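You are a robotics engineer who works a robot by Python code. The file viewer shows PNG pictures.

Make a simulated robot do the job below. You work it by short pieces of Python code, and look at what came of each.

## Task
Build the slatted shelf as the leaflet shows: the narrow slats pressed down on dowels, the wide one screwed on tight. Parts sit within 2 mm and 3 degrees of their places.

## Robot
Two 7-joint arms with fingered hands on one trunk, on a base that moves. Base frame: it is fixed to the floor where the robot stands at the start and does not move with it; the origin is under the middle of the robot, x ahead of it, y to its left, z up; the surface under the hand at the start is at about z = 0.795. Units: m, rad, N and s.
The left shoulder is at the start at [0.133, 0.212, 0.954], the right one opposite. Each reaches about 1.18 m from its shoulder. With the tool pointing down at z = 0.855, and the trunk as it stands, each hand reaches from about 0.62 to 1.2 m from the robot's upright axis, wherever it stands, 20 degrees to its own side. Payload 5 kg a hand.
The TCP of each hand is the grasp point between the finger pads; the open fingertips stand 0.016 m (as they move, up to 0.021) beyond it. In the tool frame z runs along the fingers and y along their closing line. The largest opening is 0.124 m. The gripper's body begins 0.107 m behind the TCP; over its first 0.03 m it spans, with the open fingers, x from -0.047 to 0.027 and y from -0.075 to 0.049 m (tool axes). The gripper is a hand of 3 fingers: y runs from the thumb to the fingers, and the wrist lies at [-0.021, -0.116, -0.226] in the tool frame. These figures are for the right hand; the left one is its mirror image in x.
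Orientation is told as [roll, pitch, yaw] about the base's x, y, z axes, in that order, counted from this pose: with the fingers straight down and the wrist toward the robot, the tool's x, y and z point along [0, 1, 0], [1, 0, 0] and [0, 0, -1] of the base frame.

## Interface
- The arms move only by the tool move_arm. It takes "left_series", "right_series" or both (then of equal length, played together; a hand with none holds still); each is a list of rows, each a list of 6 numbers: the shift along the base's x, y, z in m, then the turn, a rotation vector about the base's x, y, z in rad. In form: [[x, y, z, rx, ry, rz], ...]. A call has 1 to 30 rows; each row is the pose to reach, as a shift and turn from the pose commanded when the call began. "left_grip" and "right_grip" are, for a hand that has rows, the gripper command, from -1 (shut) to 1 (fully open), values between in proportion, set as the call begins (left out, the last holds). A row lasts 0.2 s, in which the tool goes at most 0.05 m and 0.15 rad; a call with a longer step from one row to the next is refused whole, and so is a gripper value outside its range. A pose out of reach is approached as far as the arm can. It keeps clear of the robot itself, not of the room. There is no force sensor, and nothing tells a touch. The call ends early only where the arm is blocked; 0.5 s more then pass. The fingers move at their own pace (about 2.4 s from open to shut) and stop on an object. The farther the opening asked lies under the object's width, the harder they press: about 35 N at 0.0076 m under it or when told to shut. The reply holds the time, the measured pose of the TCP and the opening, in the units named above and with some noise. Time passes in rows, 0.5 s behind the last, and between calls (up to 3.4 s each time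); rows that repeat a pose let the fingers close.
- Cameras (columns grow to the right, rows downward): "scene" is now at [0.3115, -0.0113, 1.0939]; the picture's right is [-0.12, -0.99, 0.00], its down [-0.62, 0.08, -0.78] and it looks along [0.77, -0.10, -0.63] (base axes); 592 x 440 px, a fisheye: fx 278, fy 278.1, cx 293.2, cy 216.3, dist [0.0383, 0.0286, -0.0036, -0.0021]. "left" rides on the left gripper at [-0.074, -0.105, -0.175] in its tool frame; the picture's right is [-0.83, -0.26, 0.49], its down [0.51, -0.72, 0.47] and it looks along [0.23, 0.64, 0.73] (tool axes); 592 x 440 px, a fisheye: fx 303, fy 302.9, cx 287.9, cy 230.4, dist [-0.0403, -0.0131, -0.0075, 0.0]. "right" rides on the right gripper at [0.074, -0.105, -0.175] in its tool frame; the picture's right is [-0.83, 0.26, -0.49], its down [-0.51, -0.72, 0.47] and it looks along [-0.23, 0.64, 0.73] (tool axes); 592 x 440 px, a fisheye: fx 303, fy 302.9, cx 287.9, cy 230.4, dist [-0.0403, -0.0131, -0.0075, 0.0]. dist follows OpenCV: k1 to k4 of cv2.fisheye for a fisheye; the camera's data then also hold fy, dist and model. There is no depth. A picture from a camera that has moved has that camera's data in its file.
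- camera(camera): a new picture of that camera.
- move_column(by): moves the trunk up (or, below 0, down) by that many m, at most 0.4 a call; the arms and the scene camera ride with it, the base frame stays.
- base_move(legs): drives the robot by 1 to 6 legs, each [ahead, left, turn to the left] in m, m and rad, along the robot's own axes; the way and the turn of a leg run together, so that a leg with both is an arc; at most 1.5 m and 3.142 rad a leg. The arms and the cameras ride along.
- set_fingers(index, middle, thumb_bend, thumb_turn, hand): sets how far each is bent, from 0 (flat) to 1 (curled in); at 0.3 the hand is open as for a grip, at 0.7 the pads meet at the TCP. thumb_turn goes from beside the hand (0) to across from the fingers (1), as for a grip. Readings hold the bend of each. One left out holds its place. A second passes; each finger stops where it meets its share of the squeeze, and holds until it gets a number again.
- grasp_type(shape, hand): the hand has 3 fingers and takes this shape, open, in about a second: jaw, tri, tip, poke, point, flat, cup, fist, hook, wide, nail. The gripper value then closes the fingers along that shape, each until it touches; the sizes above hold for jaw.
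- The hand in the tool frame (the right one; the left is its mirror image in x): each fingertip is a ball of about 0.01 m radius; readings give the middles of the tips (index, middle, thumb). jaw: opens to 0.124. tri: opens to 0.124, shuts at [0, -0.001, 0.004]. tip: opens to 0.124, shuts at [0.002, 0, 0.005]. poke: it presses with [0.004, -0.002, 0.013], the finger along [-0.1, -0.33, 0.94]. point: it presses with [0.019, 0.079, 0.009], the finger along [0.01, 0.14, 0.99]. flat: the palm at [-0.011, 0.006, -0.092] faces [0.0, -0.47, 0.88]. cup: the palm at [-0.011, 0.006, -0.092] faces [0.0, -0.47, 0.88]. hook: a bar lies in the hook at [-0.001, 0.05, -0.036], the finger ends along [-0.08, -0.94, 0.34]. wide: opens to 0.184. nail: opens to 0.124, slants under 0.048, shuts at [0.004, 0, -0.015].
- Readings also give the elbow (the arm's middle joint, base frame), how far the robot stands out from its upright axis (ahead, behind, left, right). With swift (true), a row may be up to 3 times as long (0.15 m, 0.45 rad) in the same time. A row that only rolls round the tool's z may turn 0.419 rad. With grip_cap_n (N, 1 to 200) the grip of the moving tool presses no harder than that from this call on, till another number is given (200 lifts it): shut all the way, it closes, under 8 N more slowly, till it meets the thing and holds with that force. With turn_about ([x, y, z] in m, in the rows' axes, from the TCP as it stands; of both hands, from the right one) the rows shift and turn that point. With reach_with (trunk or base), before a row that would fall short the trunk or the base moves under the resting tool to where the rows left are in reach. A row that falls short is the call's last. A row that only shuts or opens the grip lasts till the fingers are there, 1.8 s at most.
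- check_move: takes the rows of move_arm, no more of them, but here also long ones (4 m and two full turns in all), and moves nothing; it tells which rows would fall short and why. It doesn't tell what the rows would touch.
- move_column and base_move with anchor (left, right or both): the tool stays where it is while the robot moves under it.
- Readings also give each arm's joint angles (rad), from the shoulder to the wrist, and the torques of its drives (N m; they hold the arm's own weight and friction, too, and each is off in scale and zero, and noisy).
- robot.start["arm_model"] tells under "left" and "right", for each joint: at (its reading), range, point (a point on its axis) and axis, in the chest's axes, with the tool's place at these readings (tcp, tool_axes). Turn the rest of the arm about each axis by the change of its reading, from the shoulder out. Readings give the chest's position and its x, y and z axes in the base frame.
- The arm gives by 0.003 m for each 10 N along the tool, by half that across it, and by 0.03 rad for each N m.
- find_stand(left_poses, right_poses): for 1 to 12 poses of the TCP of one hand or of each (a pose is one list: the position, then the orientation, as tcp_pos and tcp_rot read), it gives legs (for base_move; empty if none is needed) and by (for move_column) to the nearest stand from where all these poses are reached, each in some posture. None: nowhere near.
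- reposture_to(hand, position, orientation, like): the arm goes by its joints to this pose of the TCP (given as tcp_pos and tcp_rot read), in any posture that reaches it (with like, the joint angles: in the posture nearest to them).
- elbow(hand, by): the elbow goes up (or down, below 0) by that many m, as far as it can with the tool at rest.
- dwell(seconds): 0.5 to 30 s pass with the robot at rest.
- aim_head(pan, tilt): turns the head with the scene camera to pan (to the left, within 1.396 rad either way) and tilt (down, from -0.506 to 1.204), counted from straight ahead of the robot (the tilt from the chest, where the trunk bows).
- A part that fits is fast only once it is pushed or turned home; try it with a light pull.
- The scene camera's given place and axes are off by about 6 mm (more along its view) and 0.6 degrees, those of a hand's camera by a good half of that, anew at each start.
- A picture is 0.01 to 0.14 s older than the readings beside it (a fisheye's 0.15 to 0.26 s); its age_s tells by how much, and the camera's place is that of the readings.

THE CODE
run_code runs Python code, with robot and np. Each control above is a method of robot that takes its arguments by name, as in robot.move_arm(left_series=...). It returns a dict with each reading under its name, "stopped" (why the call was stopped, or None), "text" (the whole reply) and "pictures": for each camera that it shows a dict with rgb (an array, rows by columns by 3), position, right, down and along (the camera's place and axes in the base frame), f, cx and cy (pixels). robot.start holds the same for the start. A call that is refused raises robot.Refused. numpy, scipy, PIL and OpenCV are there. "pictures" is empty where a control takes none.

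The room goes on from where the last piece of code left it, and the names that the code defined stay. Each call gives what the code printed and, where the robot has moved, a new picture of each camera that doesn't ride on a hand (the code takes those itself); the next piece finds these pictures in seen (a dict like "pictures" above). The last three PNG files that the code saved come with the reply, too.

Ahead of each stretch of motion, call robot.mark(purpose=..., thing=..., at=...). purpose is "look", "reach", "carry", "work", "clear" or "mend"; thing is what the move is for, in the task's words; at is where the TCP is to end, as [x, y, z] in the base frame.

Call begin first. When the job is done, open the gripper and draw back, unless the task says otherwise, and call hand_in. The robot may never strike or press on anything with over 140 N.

Request:
begin()

```text
The code runs in /workdir/runs/start0.
clock: 0.0
left_tcp_pos: [0.8088, 0.2897, 1.0729]
left_tcp_rot: [0.0, 0.0, -0.002]
left_width: 0.1234
left_shape: jaw
left_bend: [0.3, 0.3, 0.3, 0.97]
left_fingertips: [[-0.009, 0.0704, 0.0037], [0.0152, 0.0705, 0.0051], [0.0003, -0.0724, 0.0026]]
left_joint angles: [2.22, 0.71, -0.59, 1.691, 1.031, -2.011, 0.581]
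left_joint torques: [55.18, 2.0, 17.72, 1.87, -0.56, 1.3, 0.38]
left_elbow: [0.5109, 0.5099, 0.9443]
right_tcp_pos: [0.7245, -0.3786, 1.1194]
right_tcp_rot: [0.001, 0.0, 0.001]
right_width: 0.1236
right_shape: jaw
right_bend: [0.3, 0.3, 0.3, 0.97]
right_fingertips: [[0.0087, 0.0712, 0.0036], [-0.0166, 0.0709, 0.0048], [-0.0002, -0.0711, 0.0022]]
right_joint angles: [0.518, 2.176, 0.667, 1.754, 1.904, -1.225, 0.555]
right_joint torques: [17.47, 31.2, 11.66, -13.49, -0.56, 1.74, 0.16]
right_elbow: [0.224, -0.5921, 1.2298]
trunk travel left (down, up): [-0.15, 0.414]
robot x, y, heading: [0.0012, -0.0005, -0.001]
stands out: [0.904, 0.306, 0.605, 0.688]
chest position: [0.1177, -0.0006, 0.9681]
chest axes: [[0.7338, 0.0, -0.6793], [0.0, 1.0, 0.0], [0.6793, 0.0, 0.7338]]
head pan, tilt: [-0.126, 0.681]
at 0 s; pictures: scene
```

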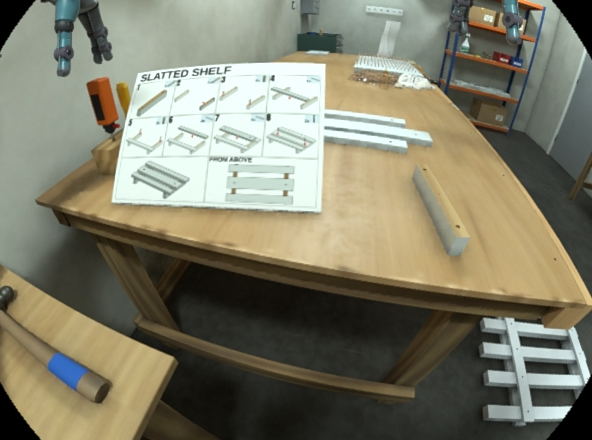

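```python
import cv2, os
from PIL import Image
print(robot.start.keys())
p=robot.start['pictures']['scene']
print({k:(v if k!='rgb' else v.shape) for k,v in p.items()})
def save(name,img,box=None,s=3):
    if isinstance(img,dict): img=img['rgb']
    if box: img=img[box[1]:box[3],box[0]:box[2]]
    img=cv2.resize(img,None,fx=s,fy=s,interpolation=cv2.INTER_CUBIC)
    Image.fromarray(img).save(name)
save('leaf.png',p,(100,55,335,220),6)
L=robot.camera(camera='left'); R=robot.camera(camera='right')
save('L.png',L['pictures']['left'],s=2); save('R.png',R['pictures']['right'],s=2)
print(robot.start['arm_model'])
print(robot.start['text'])
```

```text
dict_keys(['stopped', 'text', 'clock', 'left_tcp_pos', 'left_tcp_rot', 'left_width', 'left_shape', 'left_bend', 'left_fingertips', 'left_joint angles', 'left_joint torques', 'left_elbow', 'right_tcp_pos', 'right_tcp_rot', 'right_width', 'right_shape', 'right_bend', 'right_fingertips', 'right_joint angles', 'right_joint torques', 'right_elbow', 'trunk travel left (down, up)', 'robot x, y, heading', 'stands out', 'chest position', 'chest axes', 'head pan, tilt', 'pictures', 'arm_model'])
{'position': array([ 0.3115, -0.0113,  1.0939]), 'right': array([-0.1249, -0.9922,  0.    ]), 'down': array([-0.6247,  0.0786, -0.7769]), 'along': array([ 0.7708, -0.097 , -0.6297]), 'f': 278.0, 'cx': 293.2, 'cy': 216.3, 'fy': 278.1, 'dist': array([ 0.0383,  0.0286, -0.0036, -0.0021]), 'model': 'fisheye', 'age_s': 0.17, 'rgb': (440, 592, 3)}
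{'left': {'at': [2.22006, 0.71052, -0.58975, 1.6907, 1.03062, -2.0101, 0.58102], 'range': [[-1.15192, 2.96706], [-0.40143, 2.56563], [-2.56563, 2.56563], [0.03491, 2.51327], [-2.86234, 2.86234], [-2.00713, 2.00713], [-3.00197, 3.00197]], 'point': [[0.02, 0.1279, 0.0], [0.02, 0.2117, 0.0], [0.1067, 0.3053, 0.0658], [0.3012, 0.5086, 0.2509], [0.2816, 0.4599, 0.3869], [0.1963, 0.3107, 0.6332], [0.2504, 0.3107, 0.6234]], 'axis': [[0.0, -1.0, 0.0], [-0.6046, 0.0, 0.7966], [-0.6038, -0.6522, -0.4583], [0.768, -0.63, -0.1153], [0.2842, 0.4966, -0.8201], [-0.0973, -0.836, -0.54], [-0.9841, 0.0, 0.1774]], 'slides': [False, False, False, False, False, False, False], 'tcp': [0.4344, 0.2894, 0.5463], 'tool_axes': [[-0.0001, 1.0, -0.0002], [0.734, 0.0002, 0.6792], [0.6792, -0.0001, -0.734]]}, 'right': {'at': [0.51889, 2.17573, 0.66654, 1.75423, 1.90468, -1.22574, 0.55484], 'range': [[-1.15192, 2.96706], [-0.40143, 2.56563], [-2.56563, 2.56563], [0.03491, 2.51327], [-2.86234, 2.86234], [-2.00713, 2.00713], [-3.00197, 3.00197]], 'point': [[0.02, -0.128, 0.0], [0.02, -0.2117, 0.0], [-0.0205, -0.3298, 0.0709], [-0.0995, -0.5926, 0.2661], [-0.0395, -0.5493, 0.3918], [0.103, -0.4004, 0.6102], [0.1571, -0.4004, 0.6005]], 'axis': [[0.0, -1.0, 0.0], [-0.8684, 0.0, -0.4959], [-0.282, -0.8225, 0.4939], [-0.8575, 0.447, 0.2548], [0.4746, 0.4957, 0.7274], [0.0932, -0.85, 0.5185], [0.9842, -0.0001, -0.177]], 'slides': [False, False, False, False, False, False, False], 'tcp': [0.3412, -0.3791, 0.5234], 'tool_axes': [[0.0001, 1.0, 0.0], [0.7337, 0.0, 0.6795], [0.6795, -0.0001, -0.7337]]}}
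clock: 0.0
left_tcp_pos: [0.8088, 0.2897, 1.0729]
left_tcp_rot: [0.0, 0.0, -0.002]
left_width: 0.1234
left_shape: jaw
left_bend: [0.3, 0.3, 0.3, 0.97]
left_fingertips: [[-0.009, 0.0704, 0.0037], [0.0152, 0.0705, 0.0051], [0.0003, -0.0724, 0.0026]]
left_joint angles: [2.22, 0.71, -0.59, 1.691, 1.031, -2.011, 0.581]
left_joint torques: [55.18, 2.0, 17.72, 1.87, -0.56, 1.3, 0.38]
left_elbow: [0.5109, 0.5099, 0.9443]
right_tcp_pos: [0.7245, -0.3786, 1.1194]
right_tcp_rot: [0.001, 0.0, 0.001]
right_width: 0.1236
right_shape: jaw
right_bend: [0.3, 0.3, 0.3, 0.97]
right_fingertips: [[0.0087, 0.0712, 0.0036], [-0.0166, 0.0709, 0.0048], [-0.0002, -0.0711, 0.0022]]
right_joint angles: [0.518, 2.176, 0.667, 1.754, 1.904, -1.225, 0.555]
right_joint torques: [17.47, 31.2, 11.66, -13.49, -0.56, 1.74, 0.16]
right_elbow: [0.224, -0.5921, 1.2298]
trunk travel left (down, up): [-0.15, 0.414]
robot x, y, heading: [0.0012, -0.0005, -0.001]
stands out: [0.904, 0.306, 0.605, 0.688]
chest position: [0.1177, -0.0006, 0.9681]
chest axes: [[0.7338, 0.0, -0.6793], [0.0, 1.0, 0.0], [0.6793, 0.0, 0.7338]]
head pan, tilt: [-0.126, 0.681]
at 0 s; pictures: leaf.png, L.png, R.png
```

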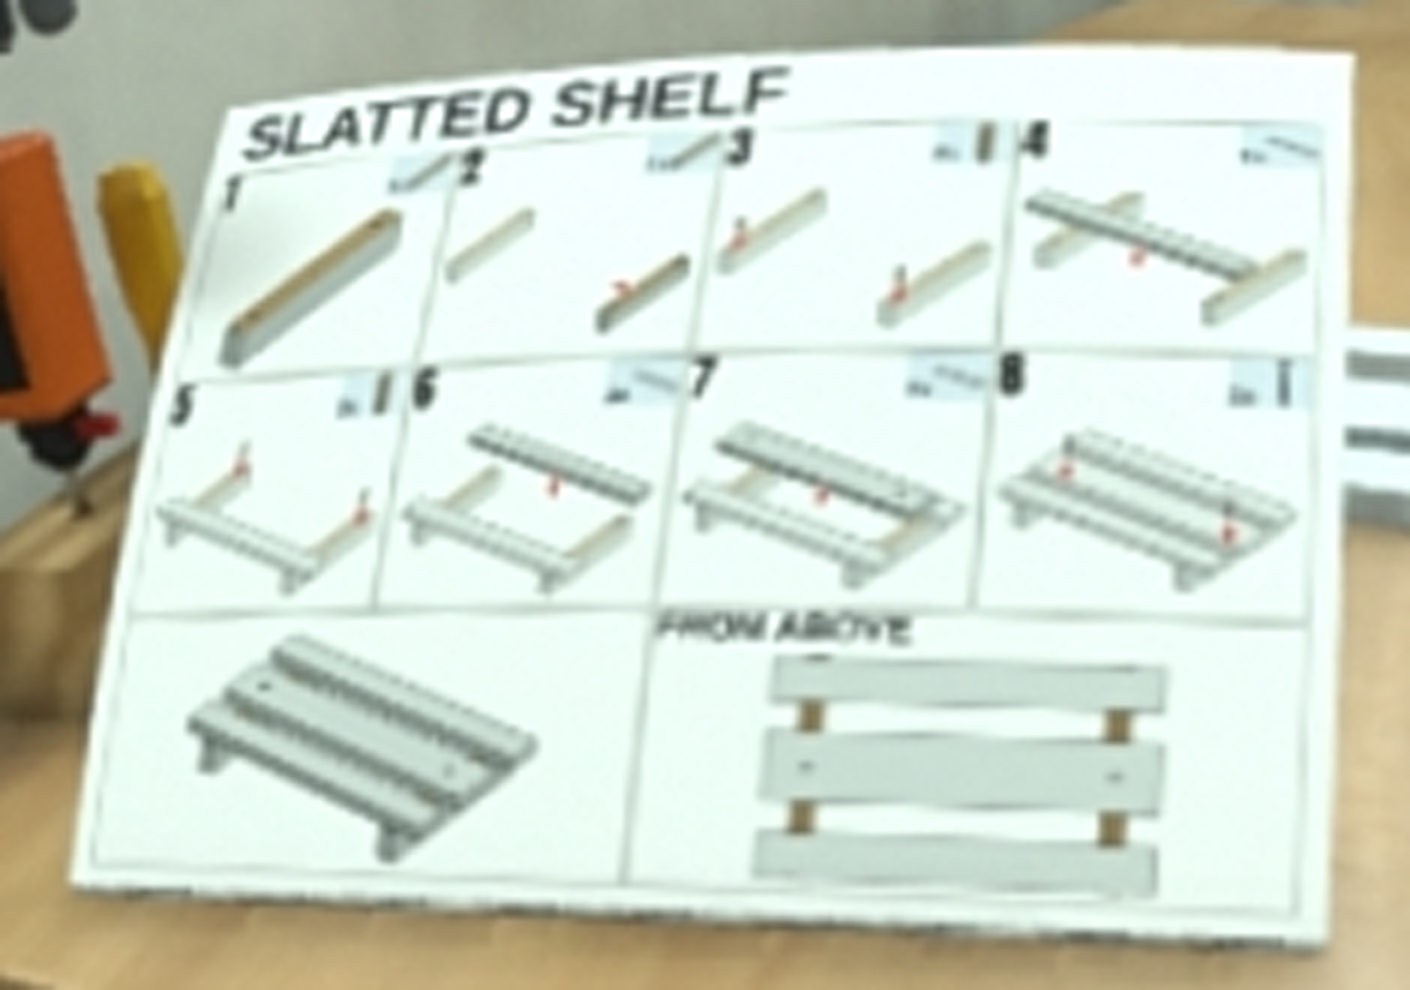

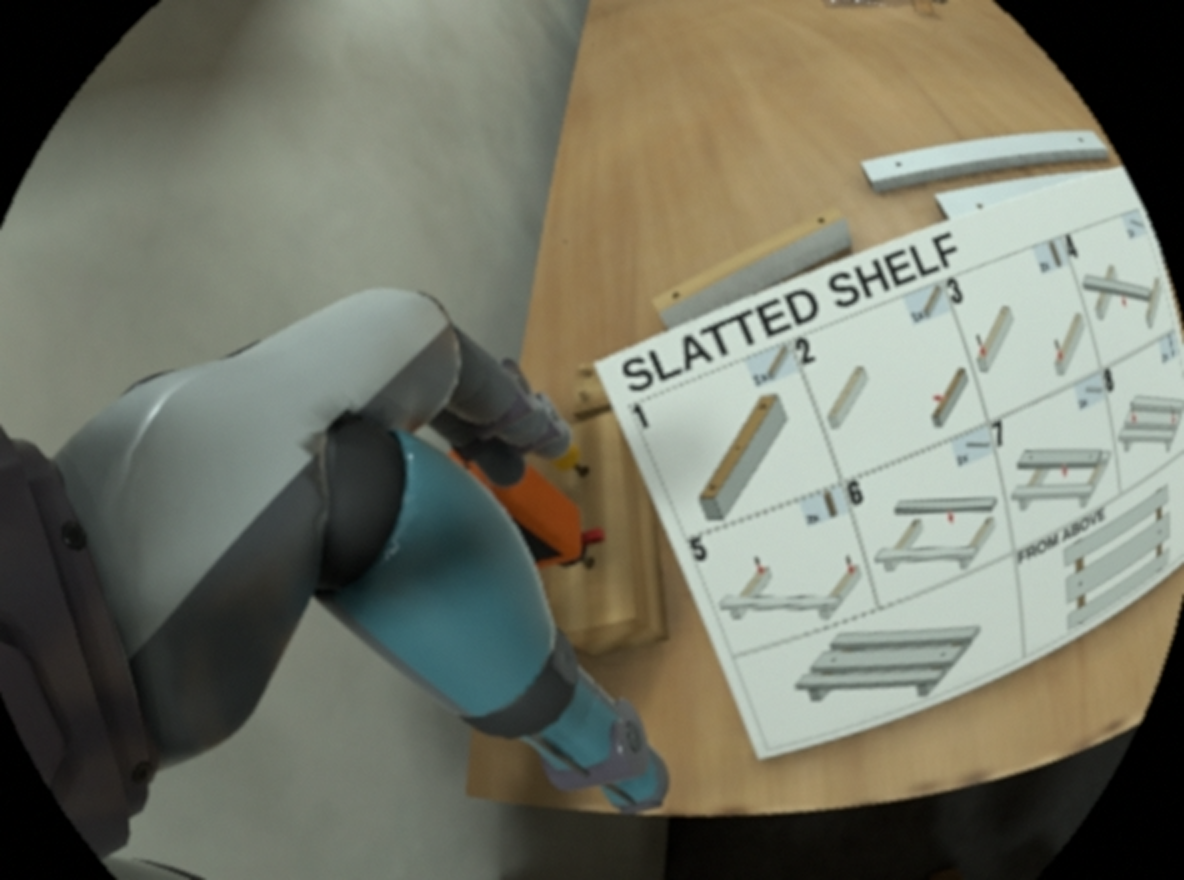

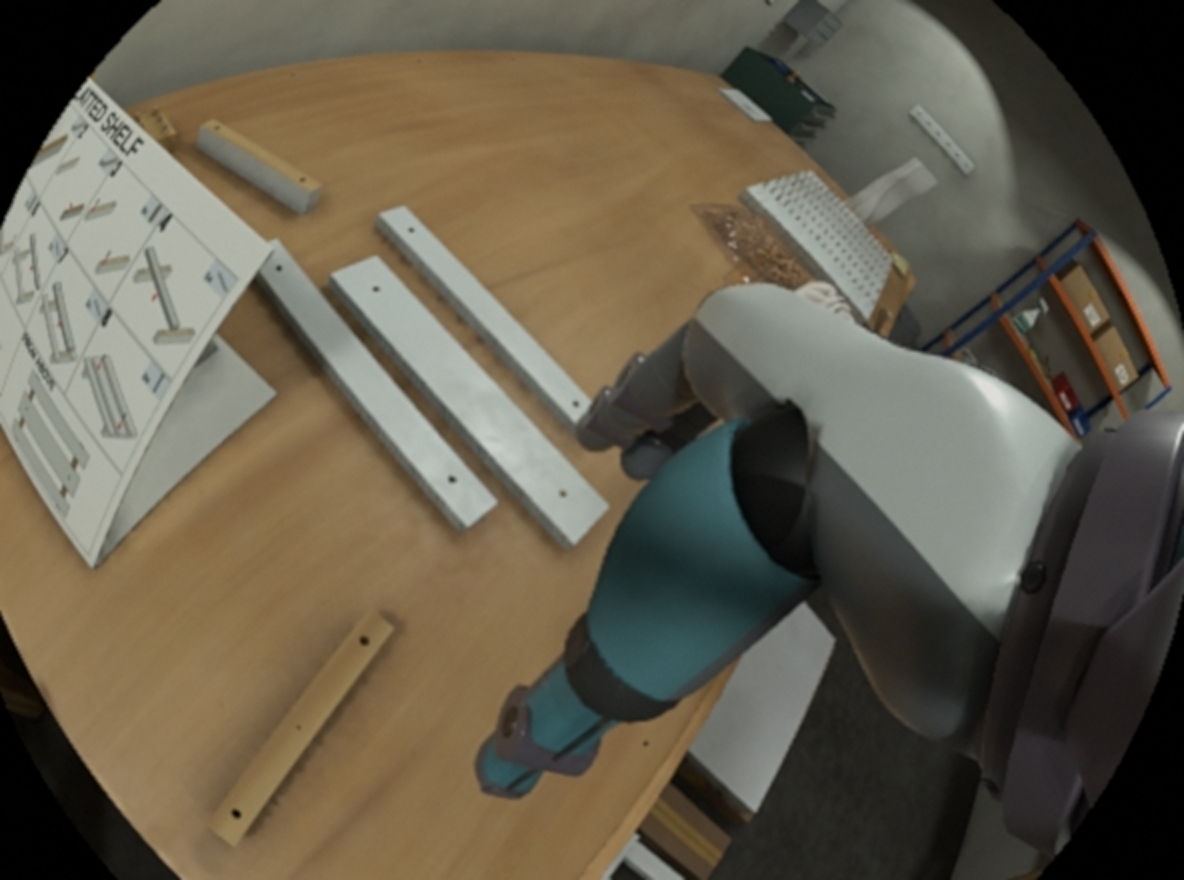

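```python
from scipy.spatial.transform import Rotation as Rot
def camR(c): return np.stack([c['right'],c['down'],c['along']],1)
def proj(c,P):
    P=np.asarray(P,float); q=(P-c['position'])@camR(c)
    r=np.hypot(q[...,0],q[...,1]); th=np.arctan2(r,q[...,2]); k=c['dist']
    t2=th*th; td=th*(1+k[0]*t2+k[1]*t2**2+k[2]*t2**3+k[3]*t2**4)
    s=td/np.maximum(r,1e-12)
    return np.stack([c['f']*q[...,0]*s+c['cx'],c['fy']*q[...,1]*s+c['cy']],-1)
def ray(c,uv):
    uv=np.asarray(uv,float); x=(uv[...,0]-c['cx'])/c['f']; y=(uv[...,1]-c['cy'])/c['fy']
    td=np.hypot(x,y); th=td.copy(); k=c['dist']
    for i in range(20):
        t2=th*th
        f=th*(1+k[0]*t2+k[1]*t2**2+k[2]*t2**3+k[3]*t2**4)-td
        df=1+3*k[0]*t2+5*k[1]*t2**2+7*k[2]*t2**3+9*k[3]*t2**4
        th=th-f/df
    s=np.sin(th)/np.maximum(td,1e-12)
    d=np.stack([x*s,y*s,np.cos(th)],-1)@camR(c).T
    return d/np.linalg.norm(d,axis=-1,keepdims=True)
def onz(c,uv,z):
    d=ray(c,uv); t=(z-c['position'][2])/d[...,2]
    return c['position']+d*t[...,None]
def tri(obs):
    A=np.zeros((3,3)); b=np.zeros(3)
    for c,uv in obs:
        d=ray(c,uv); M=np.eye(3)-np.outer(d,d); A+=M; b+=M@c['position']
    P=np.linalg.solve(A,b)
    return P,[np.round(proj(c,P)-uv,1) for c,uv in obs]
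def shot(name,n=6):
    ps=[robot.camera(camera=name)['pictures'][name] for i in range(n)]
    c=dict(ps[-1]); c['rgb']=np.clip(np.mean([p['rgb'].astype(float) for p in ps],0)+.5,0,255).astype(np.uint8)
    c['f32']=np.mean([p['rgb'].astype(np.float32) for p in ps],0)
    for k in ['position','right','down','along']: c[k]=np.mean([p[k] for p in ps],0)
    return c
def ortho(c,z,xr,yr,res=0.001,grid=0.05,name=None):
    xs=np.arange(xr[1],xr[0],-res); ys=np.arange(yr[1],yr[0],-res)
    Y,X=np.meshgrid(ys,xs); P=np.stack([X,Y,np.full_like(X,z)],-1)
    uv=proj(c,P).astype(np.float32)
    im=cv2.remap(c['rgb'],uv[...,0],uv[...,1],cv2.INTER_CUBIC)
    if grid:
        ov=im.copy()
        for x in np.arange(np.ceil(xr[0]/grid)*grid,xr[1],grid):
            r=int(round((xr[1]-x)/res)); cv2.line(ov,(0,r),(im.shape[1],r),(0,0,255),1); cv2.putText(im,'%.3f'%x,(0,r-2),0,0.4,(255,0,0),1);cv2.putText(ov,'%.3f'%x,(0,r-2),0,0.4,(255,0,0),1)
        for y in np.arange(np.ceil(yr[0]/grid)*grid,yr[1],grid):
            cc=int(round((yr[1]-y)/res)); cv2.line(ov,(cc,0),(cc,im.shape[0]),(0,0,255),1); cv2.putText(im,'%.3f'%y,(cc+2,12),0,0.4,(255,0,0),1);cv2.putText(ov,'%.3f'%y,(cc+2,12),0,0.4,(255,0,0),1)
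        im=cv2.addWeighted(im,0.75,ov,0.25,0)
    if name: Image.fromarray(im).save(name)
    return im
def crop(name,c,box,s=6,pts=None,step=10,gain=1.0):
    img=c['rgb'][box[1]:box[3],box[0]:box[2]]
    if gain!=1: img=np.clip(img.astype(float)*gain,0,255).astype(np.uint8)
    img=cv2.resize(img,None,fx=s,fy=s,interpolation=cv2.INTER_CUBIC)
    for u in range(-(-box[0]//step)*step,box[2],step):
        x=int((u-box[0]+.5)*s); cv2.line(img,(x,0),(x,8),(255,0,0),1); cv2.putText(img,str(u),(x-10,20),0,0.38,(255,0,0),1)
    for v in range(-(-box[1]//step)*step,box[3],step):
        y=int((v-box[1]+.5)*s); cv2.line(img,(0,y),(8,y),(255,0,0),1); cv2.putText(img,str(v),(10,y+4),0,0.38,(255,0,0),1)
    if pts is not None:
        for q in np.atleast_2d(pts):
            cv2.drawMarker(img,(int(round((q[0]-box[0]+.5)*s-.5)),int(round((q[1]-box[1]+.5)*s-.5))),(255,0,255),cv2.MARKER_CROSS,9,1)
    if name: Image.fromarray(img).save(name)
    return img
S0=shot('scene',10); L0=shot('left',10); R0=shot('right',10)
ortho(R0,0.815,(0.4,1.3),(-0.6,0.45),name='oR.png')
ortho(L0,0.815,(0.4,1.3),(-0.6,0.45),name='oL.png')
ortho(S0,0.815,(0.4,1.3),(-0.6,0.45),name='oS.png')
```

```text
at 0 s; pictures: oR.png, oL.png, oS.png
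```

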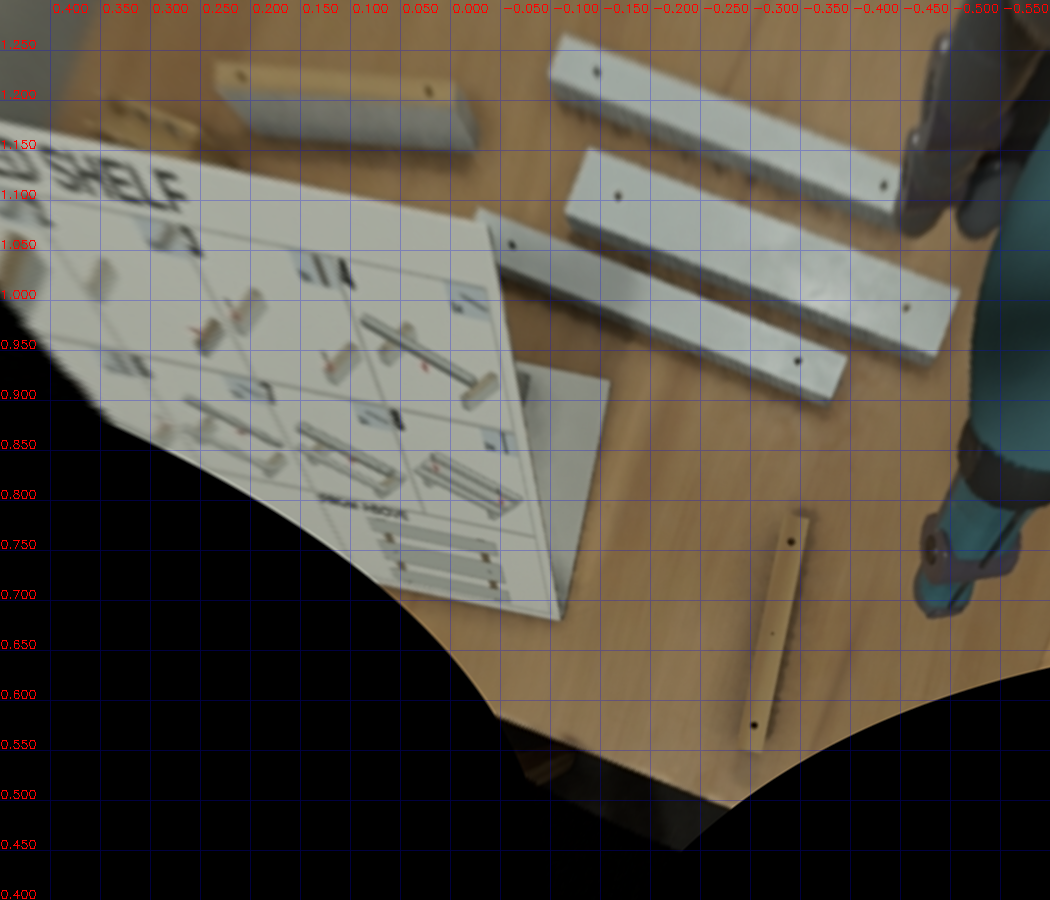

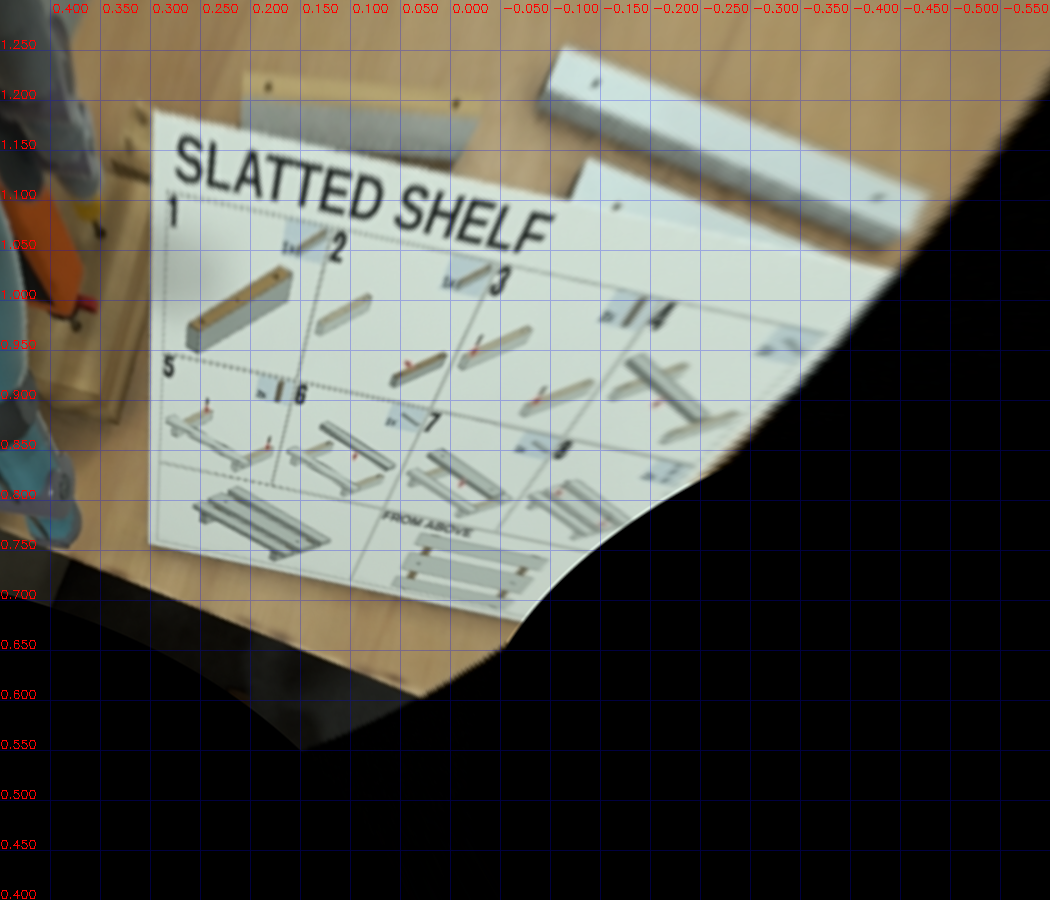

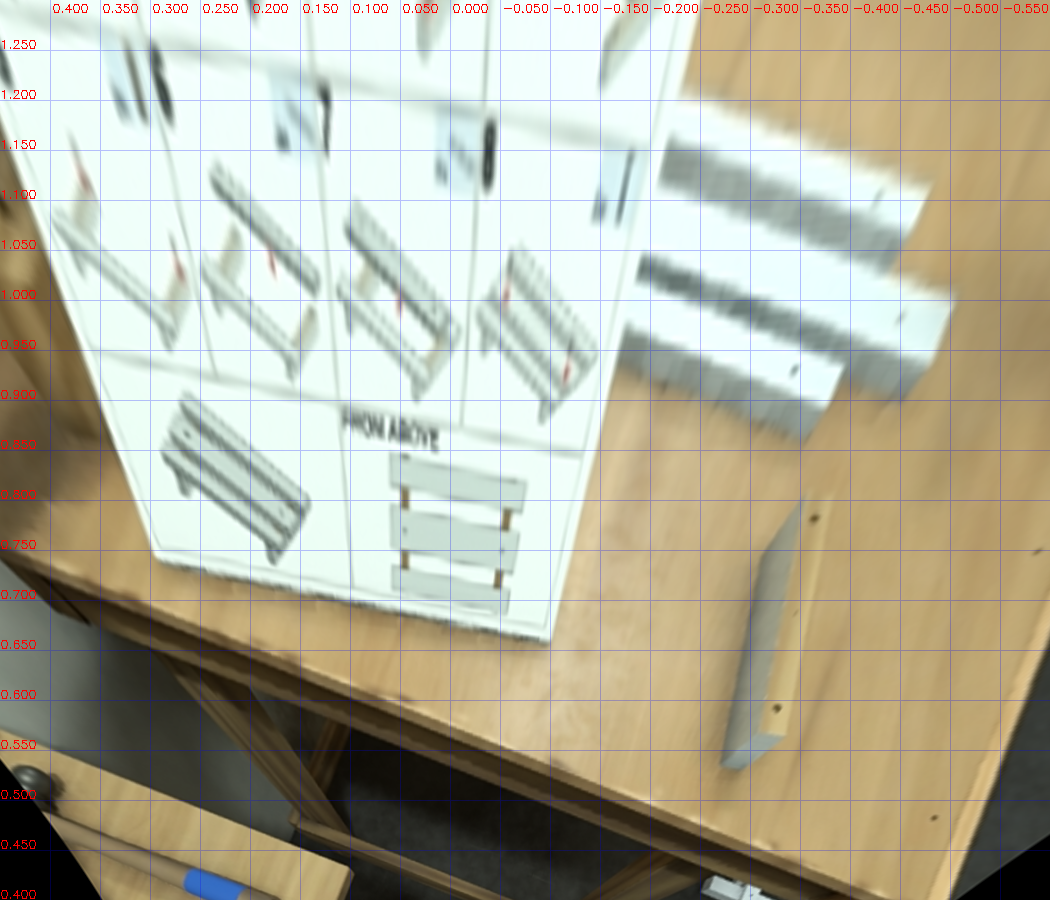

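```python
def rect(c,quad,W,H):
    # virtual pinhole then homography
    d=ray(c,np.array(quad,float)); z=d.mean(0); z/=np.linalg.norm(z); x=np.cross(c['down'],z); x/=np.linalg.norm(x); y=np.cross(z,x)
    Rv=np.stack([x,y,z],1); q=d@Rv; q=q[:,:2]/q[:,2:]
    Hm=cv2.getPerspectiveTransform(np.float32([[0,0],[W,0],[W,H],[0,H]]),np.float32(q))
    U,V=np.meshgrid(np.arange(W),np.arange(H)); h=np.stack([U,V,np.ones_like(U)],-1)@Hm.T
    h=h/h[...,2:]; P=c['position']+h@Rv.T
    uv=proj(c,P).astype(np.float32)
    return cv2.remap(c['rgb'],uv[...,0],uv[...,1],cv2.INTER_LANCZOS4)
im=rect(S0,[(137.5,72.5),(325,63.5),(321,212),(111.5,202)],1500,1050)
Image.fromarray(im).save('a.png')
crop('b.png',L0,(290,120,592,390),5,step=20,gain=1.2)
crop('c.png',L0,(215,150,350,345),7,gain=1.5)
```

```text
at 0 s; pictures: a.png, b.png, c.png
```

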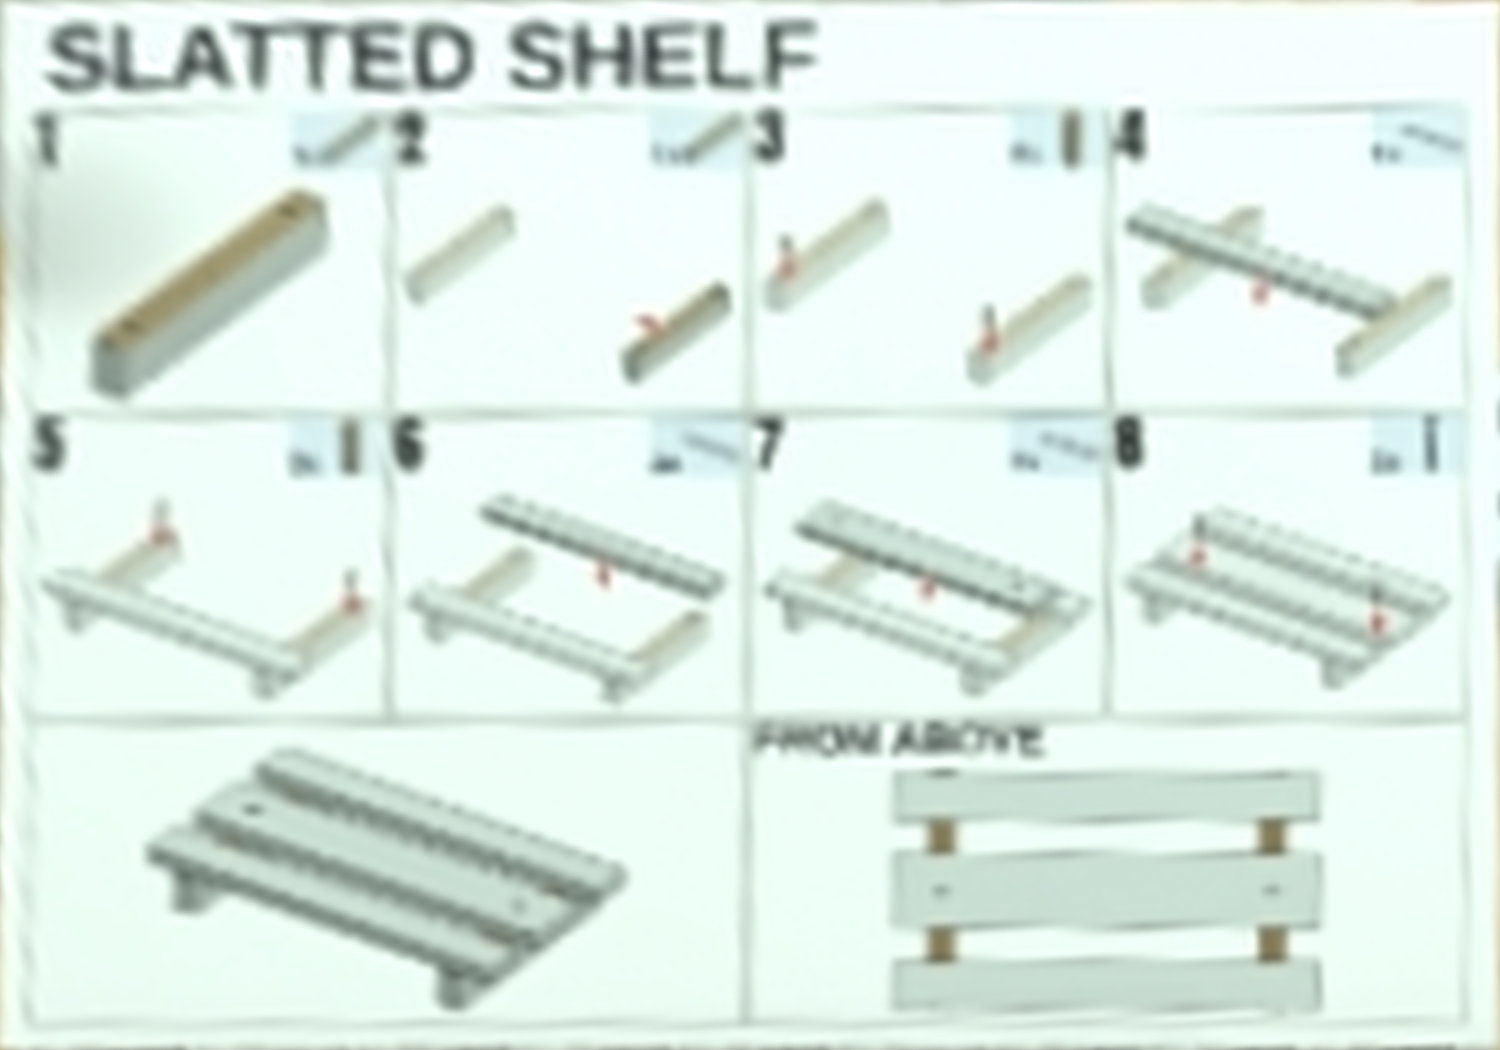

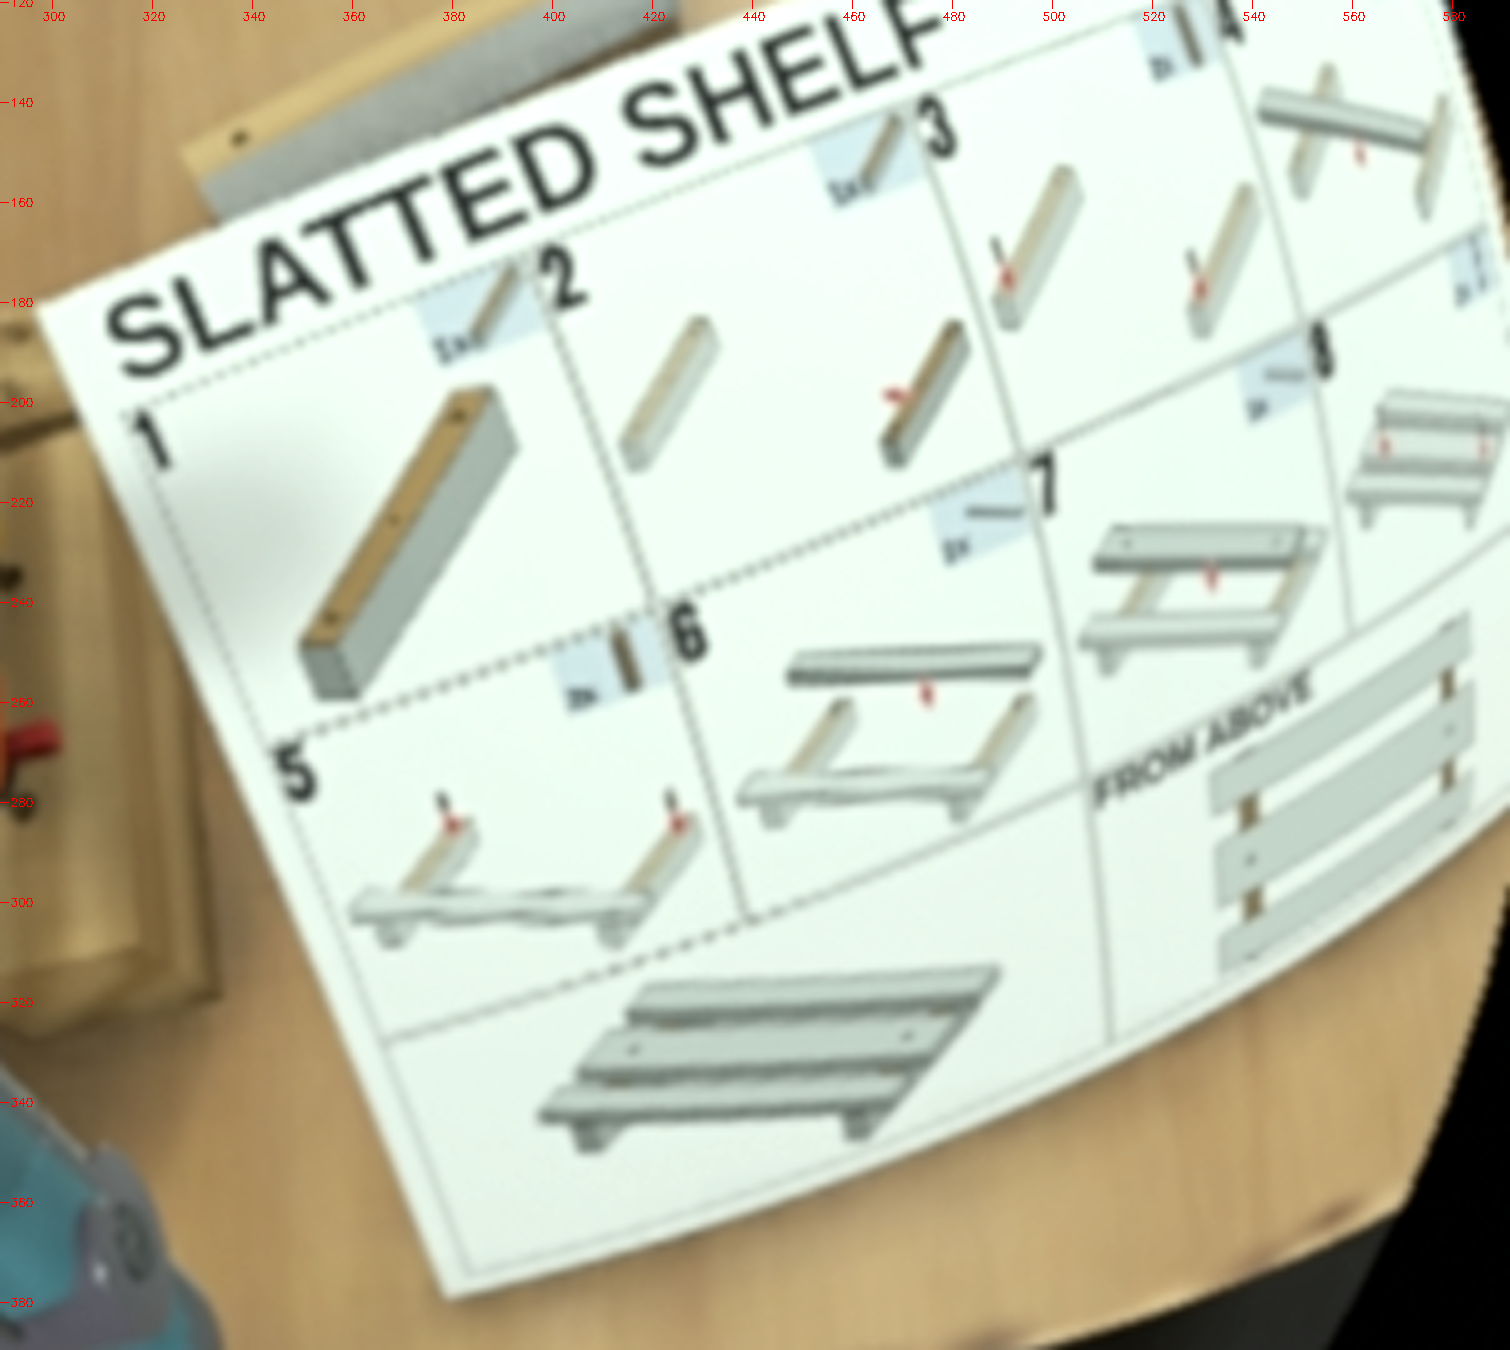

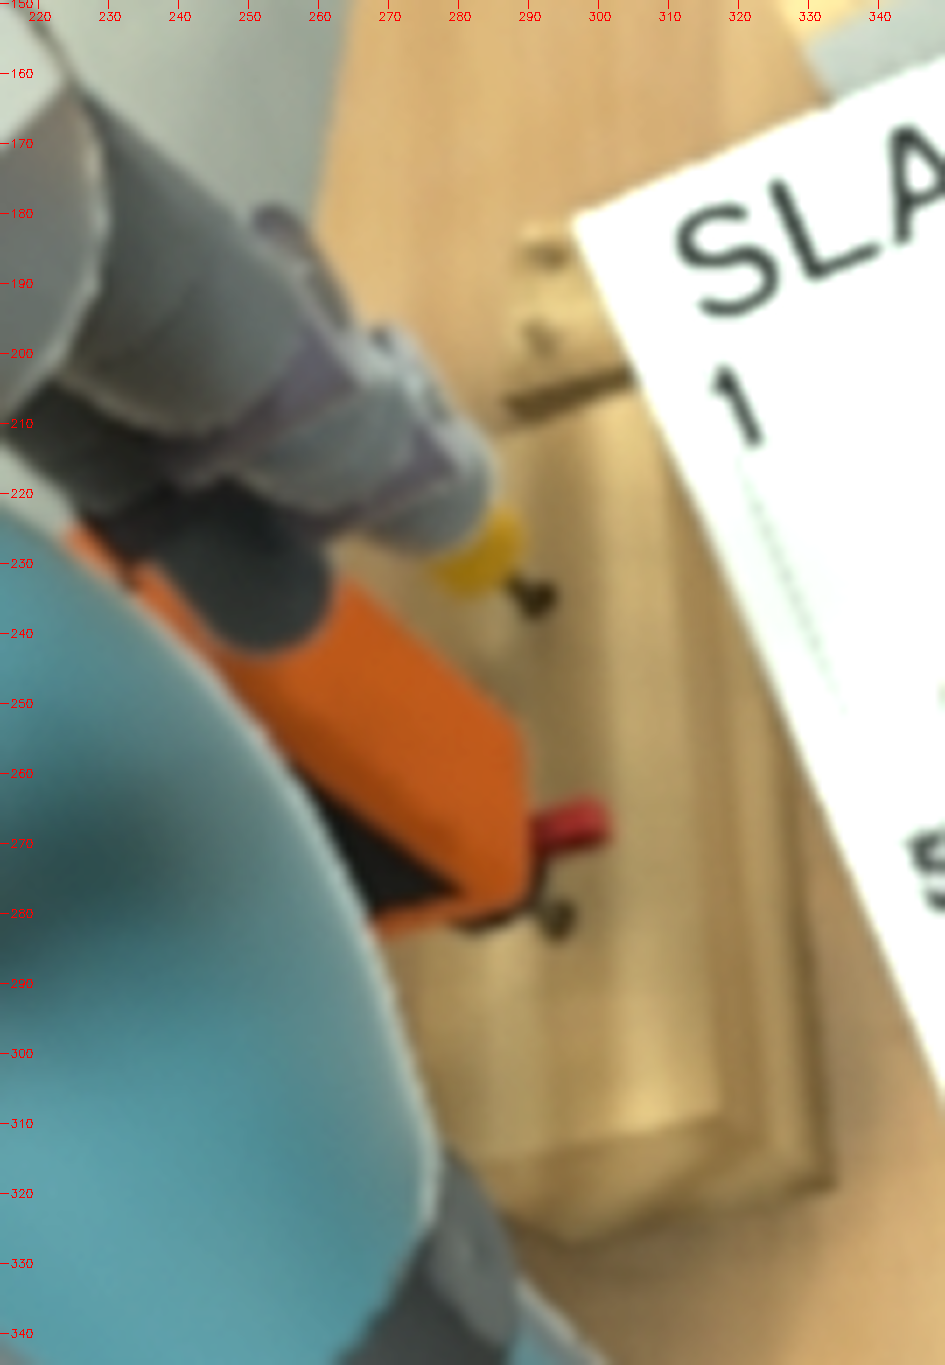

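```python
np.set_printoptions(precision=4,suppress=True,linewidth=160)
print('TL',tri([(S0,(137.5,72.5)),(L0,(297,180.5)),(R0,(45,39))]))
print('TR',tri([(S0,(325,63.5)),(L0,(562,84)),(R0,(137,121))]))
print('BL',tri([(S0,(111.5,202)),(L0,(379,379.5))]))
print('BR',tri([(S0,(321,212)),(R0,(47,283))]))
crop('a.png',R0,(50,40,320,290),5,gain=1.4)
crop('b.png',R0,(90,290,220,435),7,gain=1.4)
crop('c.png',S0,(315,95,490,270),7)
```

```text
TL (array([0.9833, 0.2619, 1.0039]), [array([4.1, 3.6]), array([-2.1, -1.9]), array([-1.9, -2.3])])
TR (array([ 0.8847, -0.1472,  1.0133]), [array([-0.2, -0.1]), array([-2., -4.]), array([-2.6,  4.1])])
BL (array([0.7573, 0.3043, 0.8049]), [array([ 0.2, -0.1]), array([-0.2,  0.2])])
BR (array([ 0.6837, -0.1054,  0.7961]), [array([-0.9, -0.6]), array([0.4, 1.1])])
at 0 s; pictures: a.png, b.png, c.png
```

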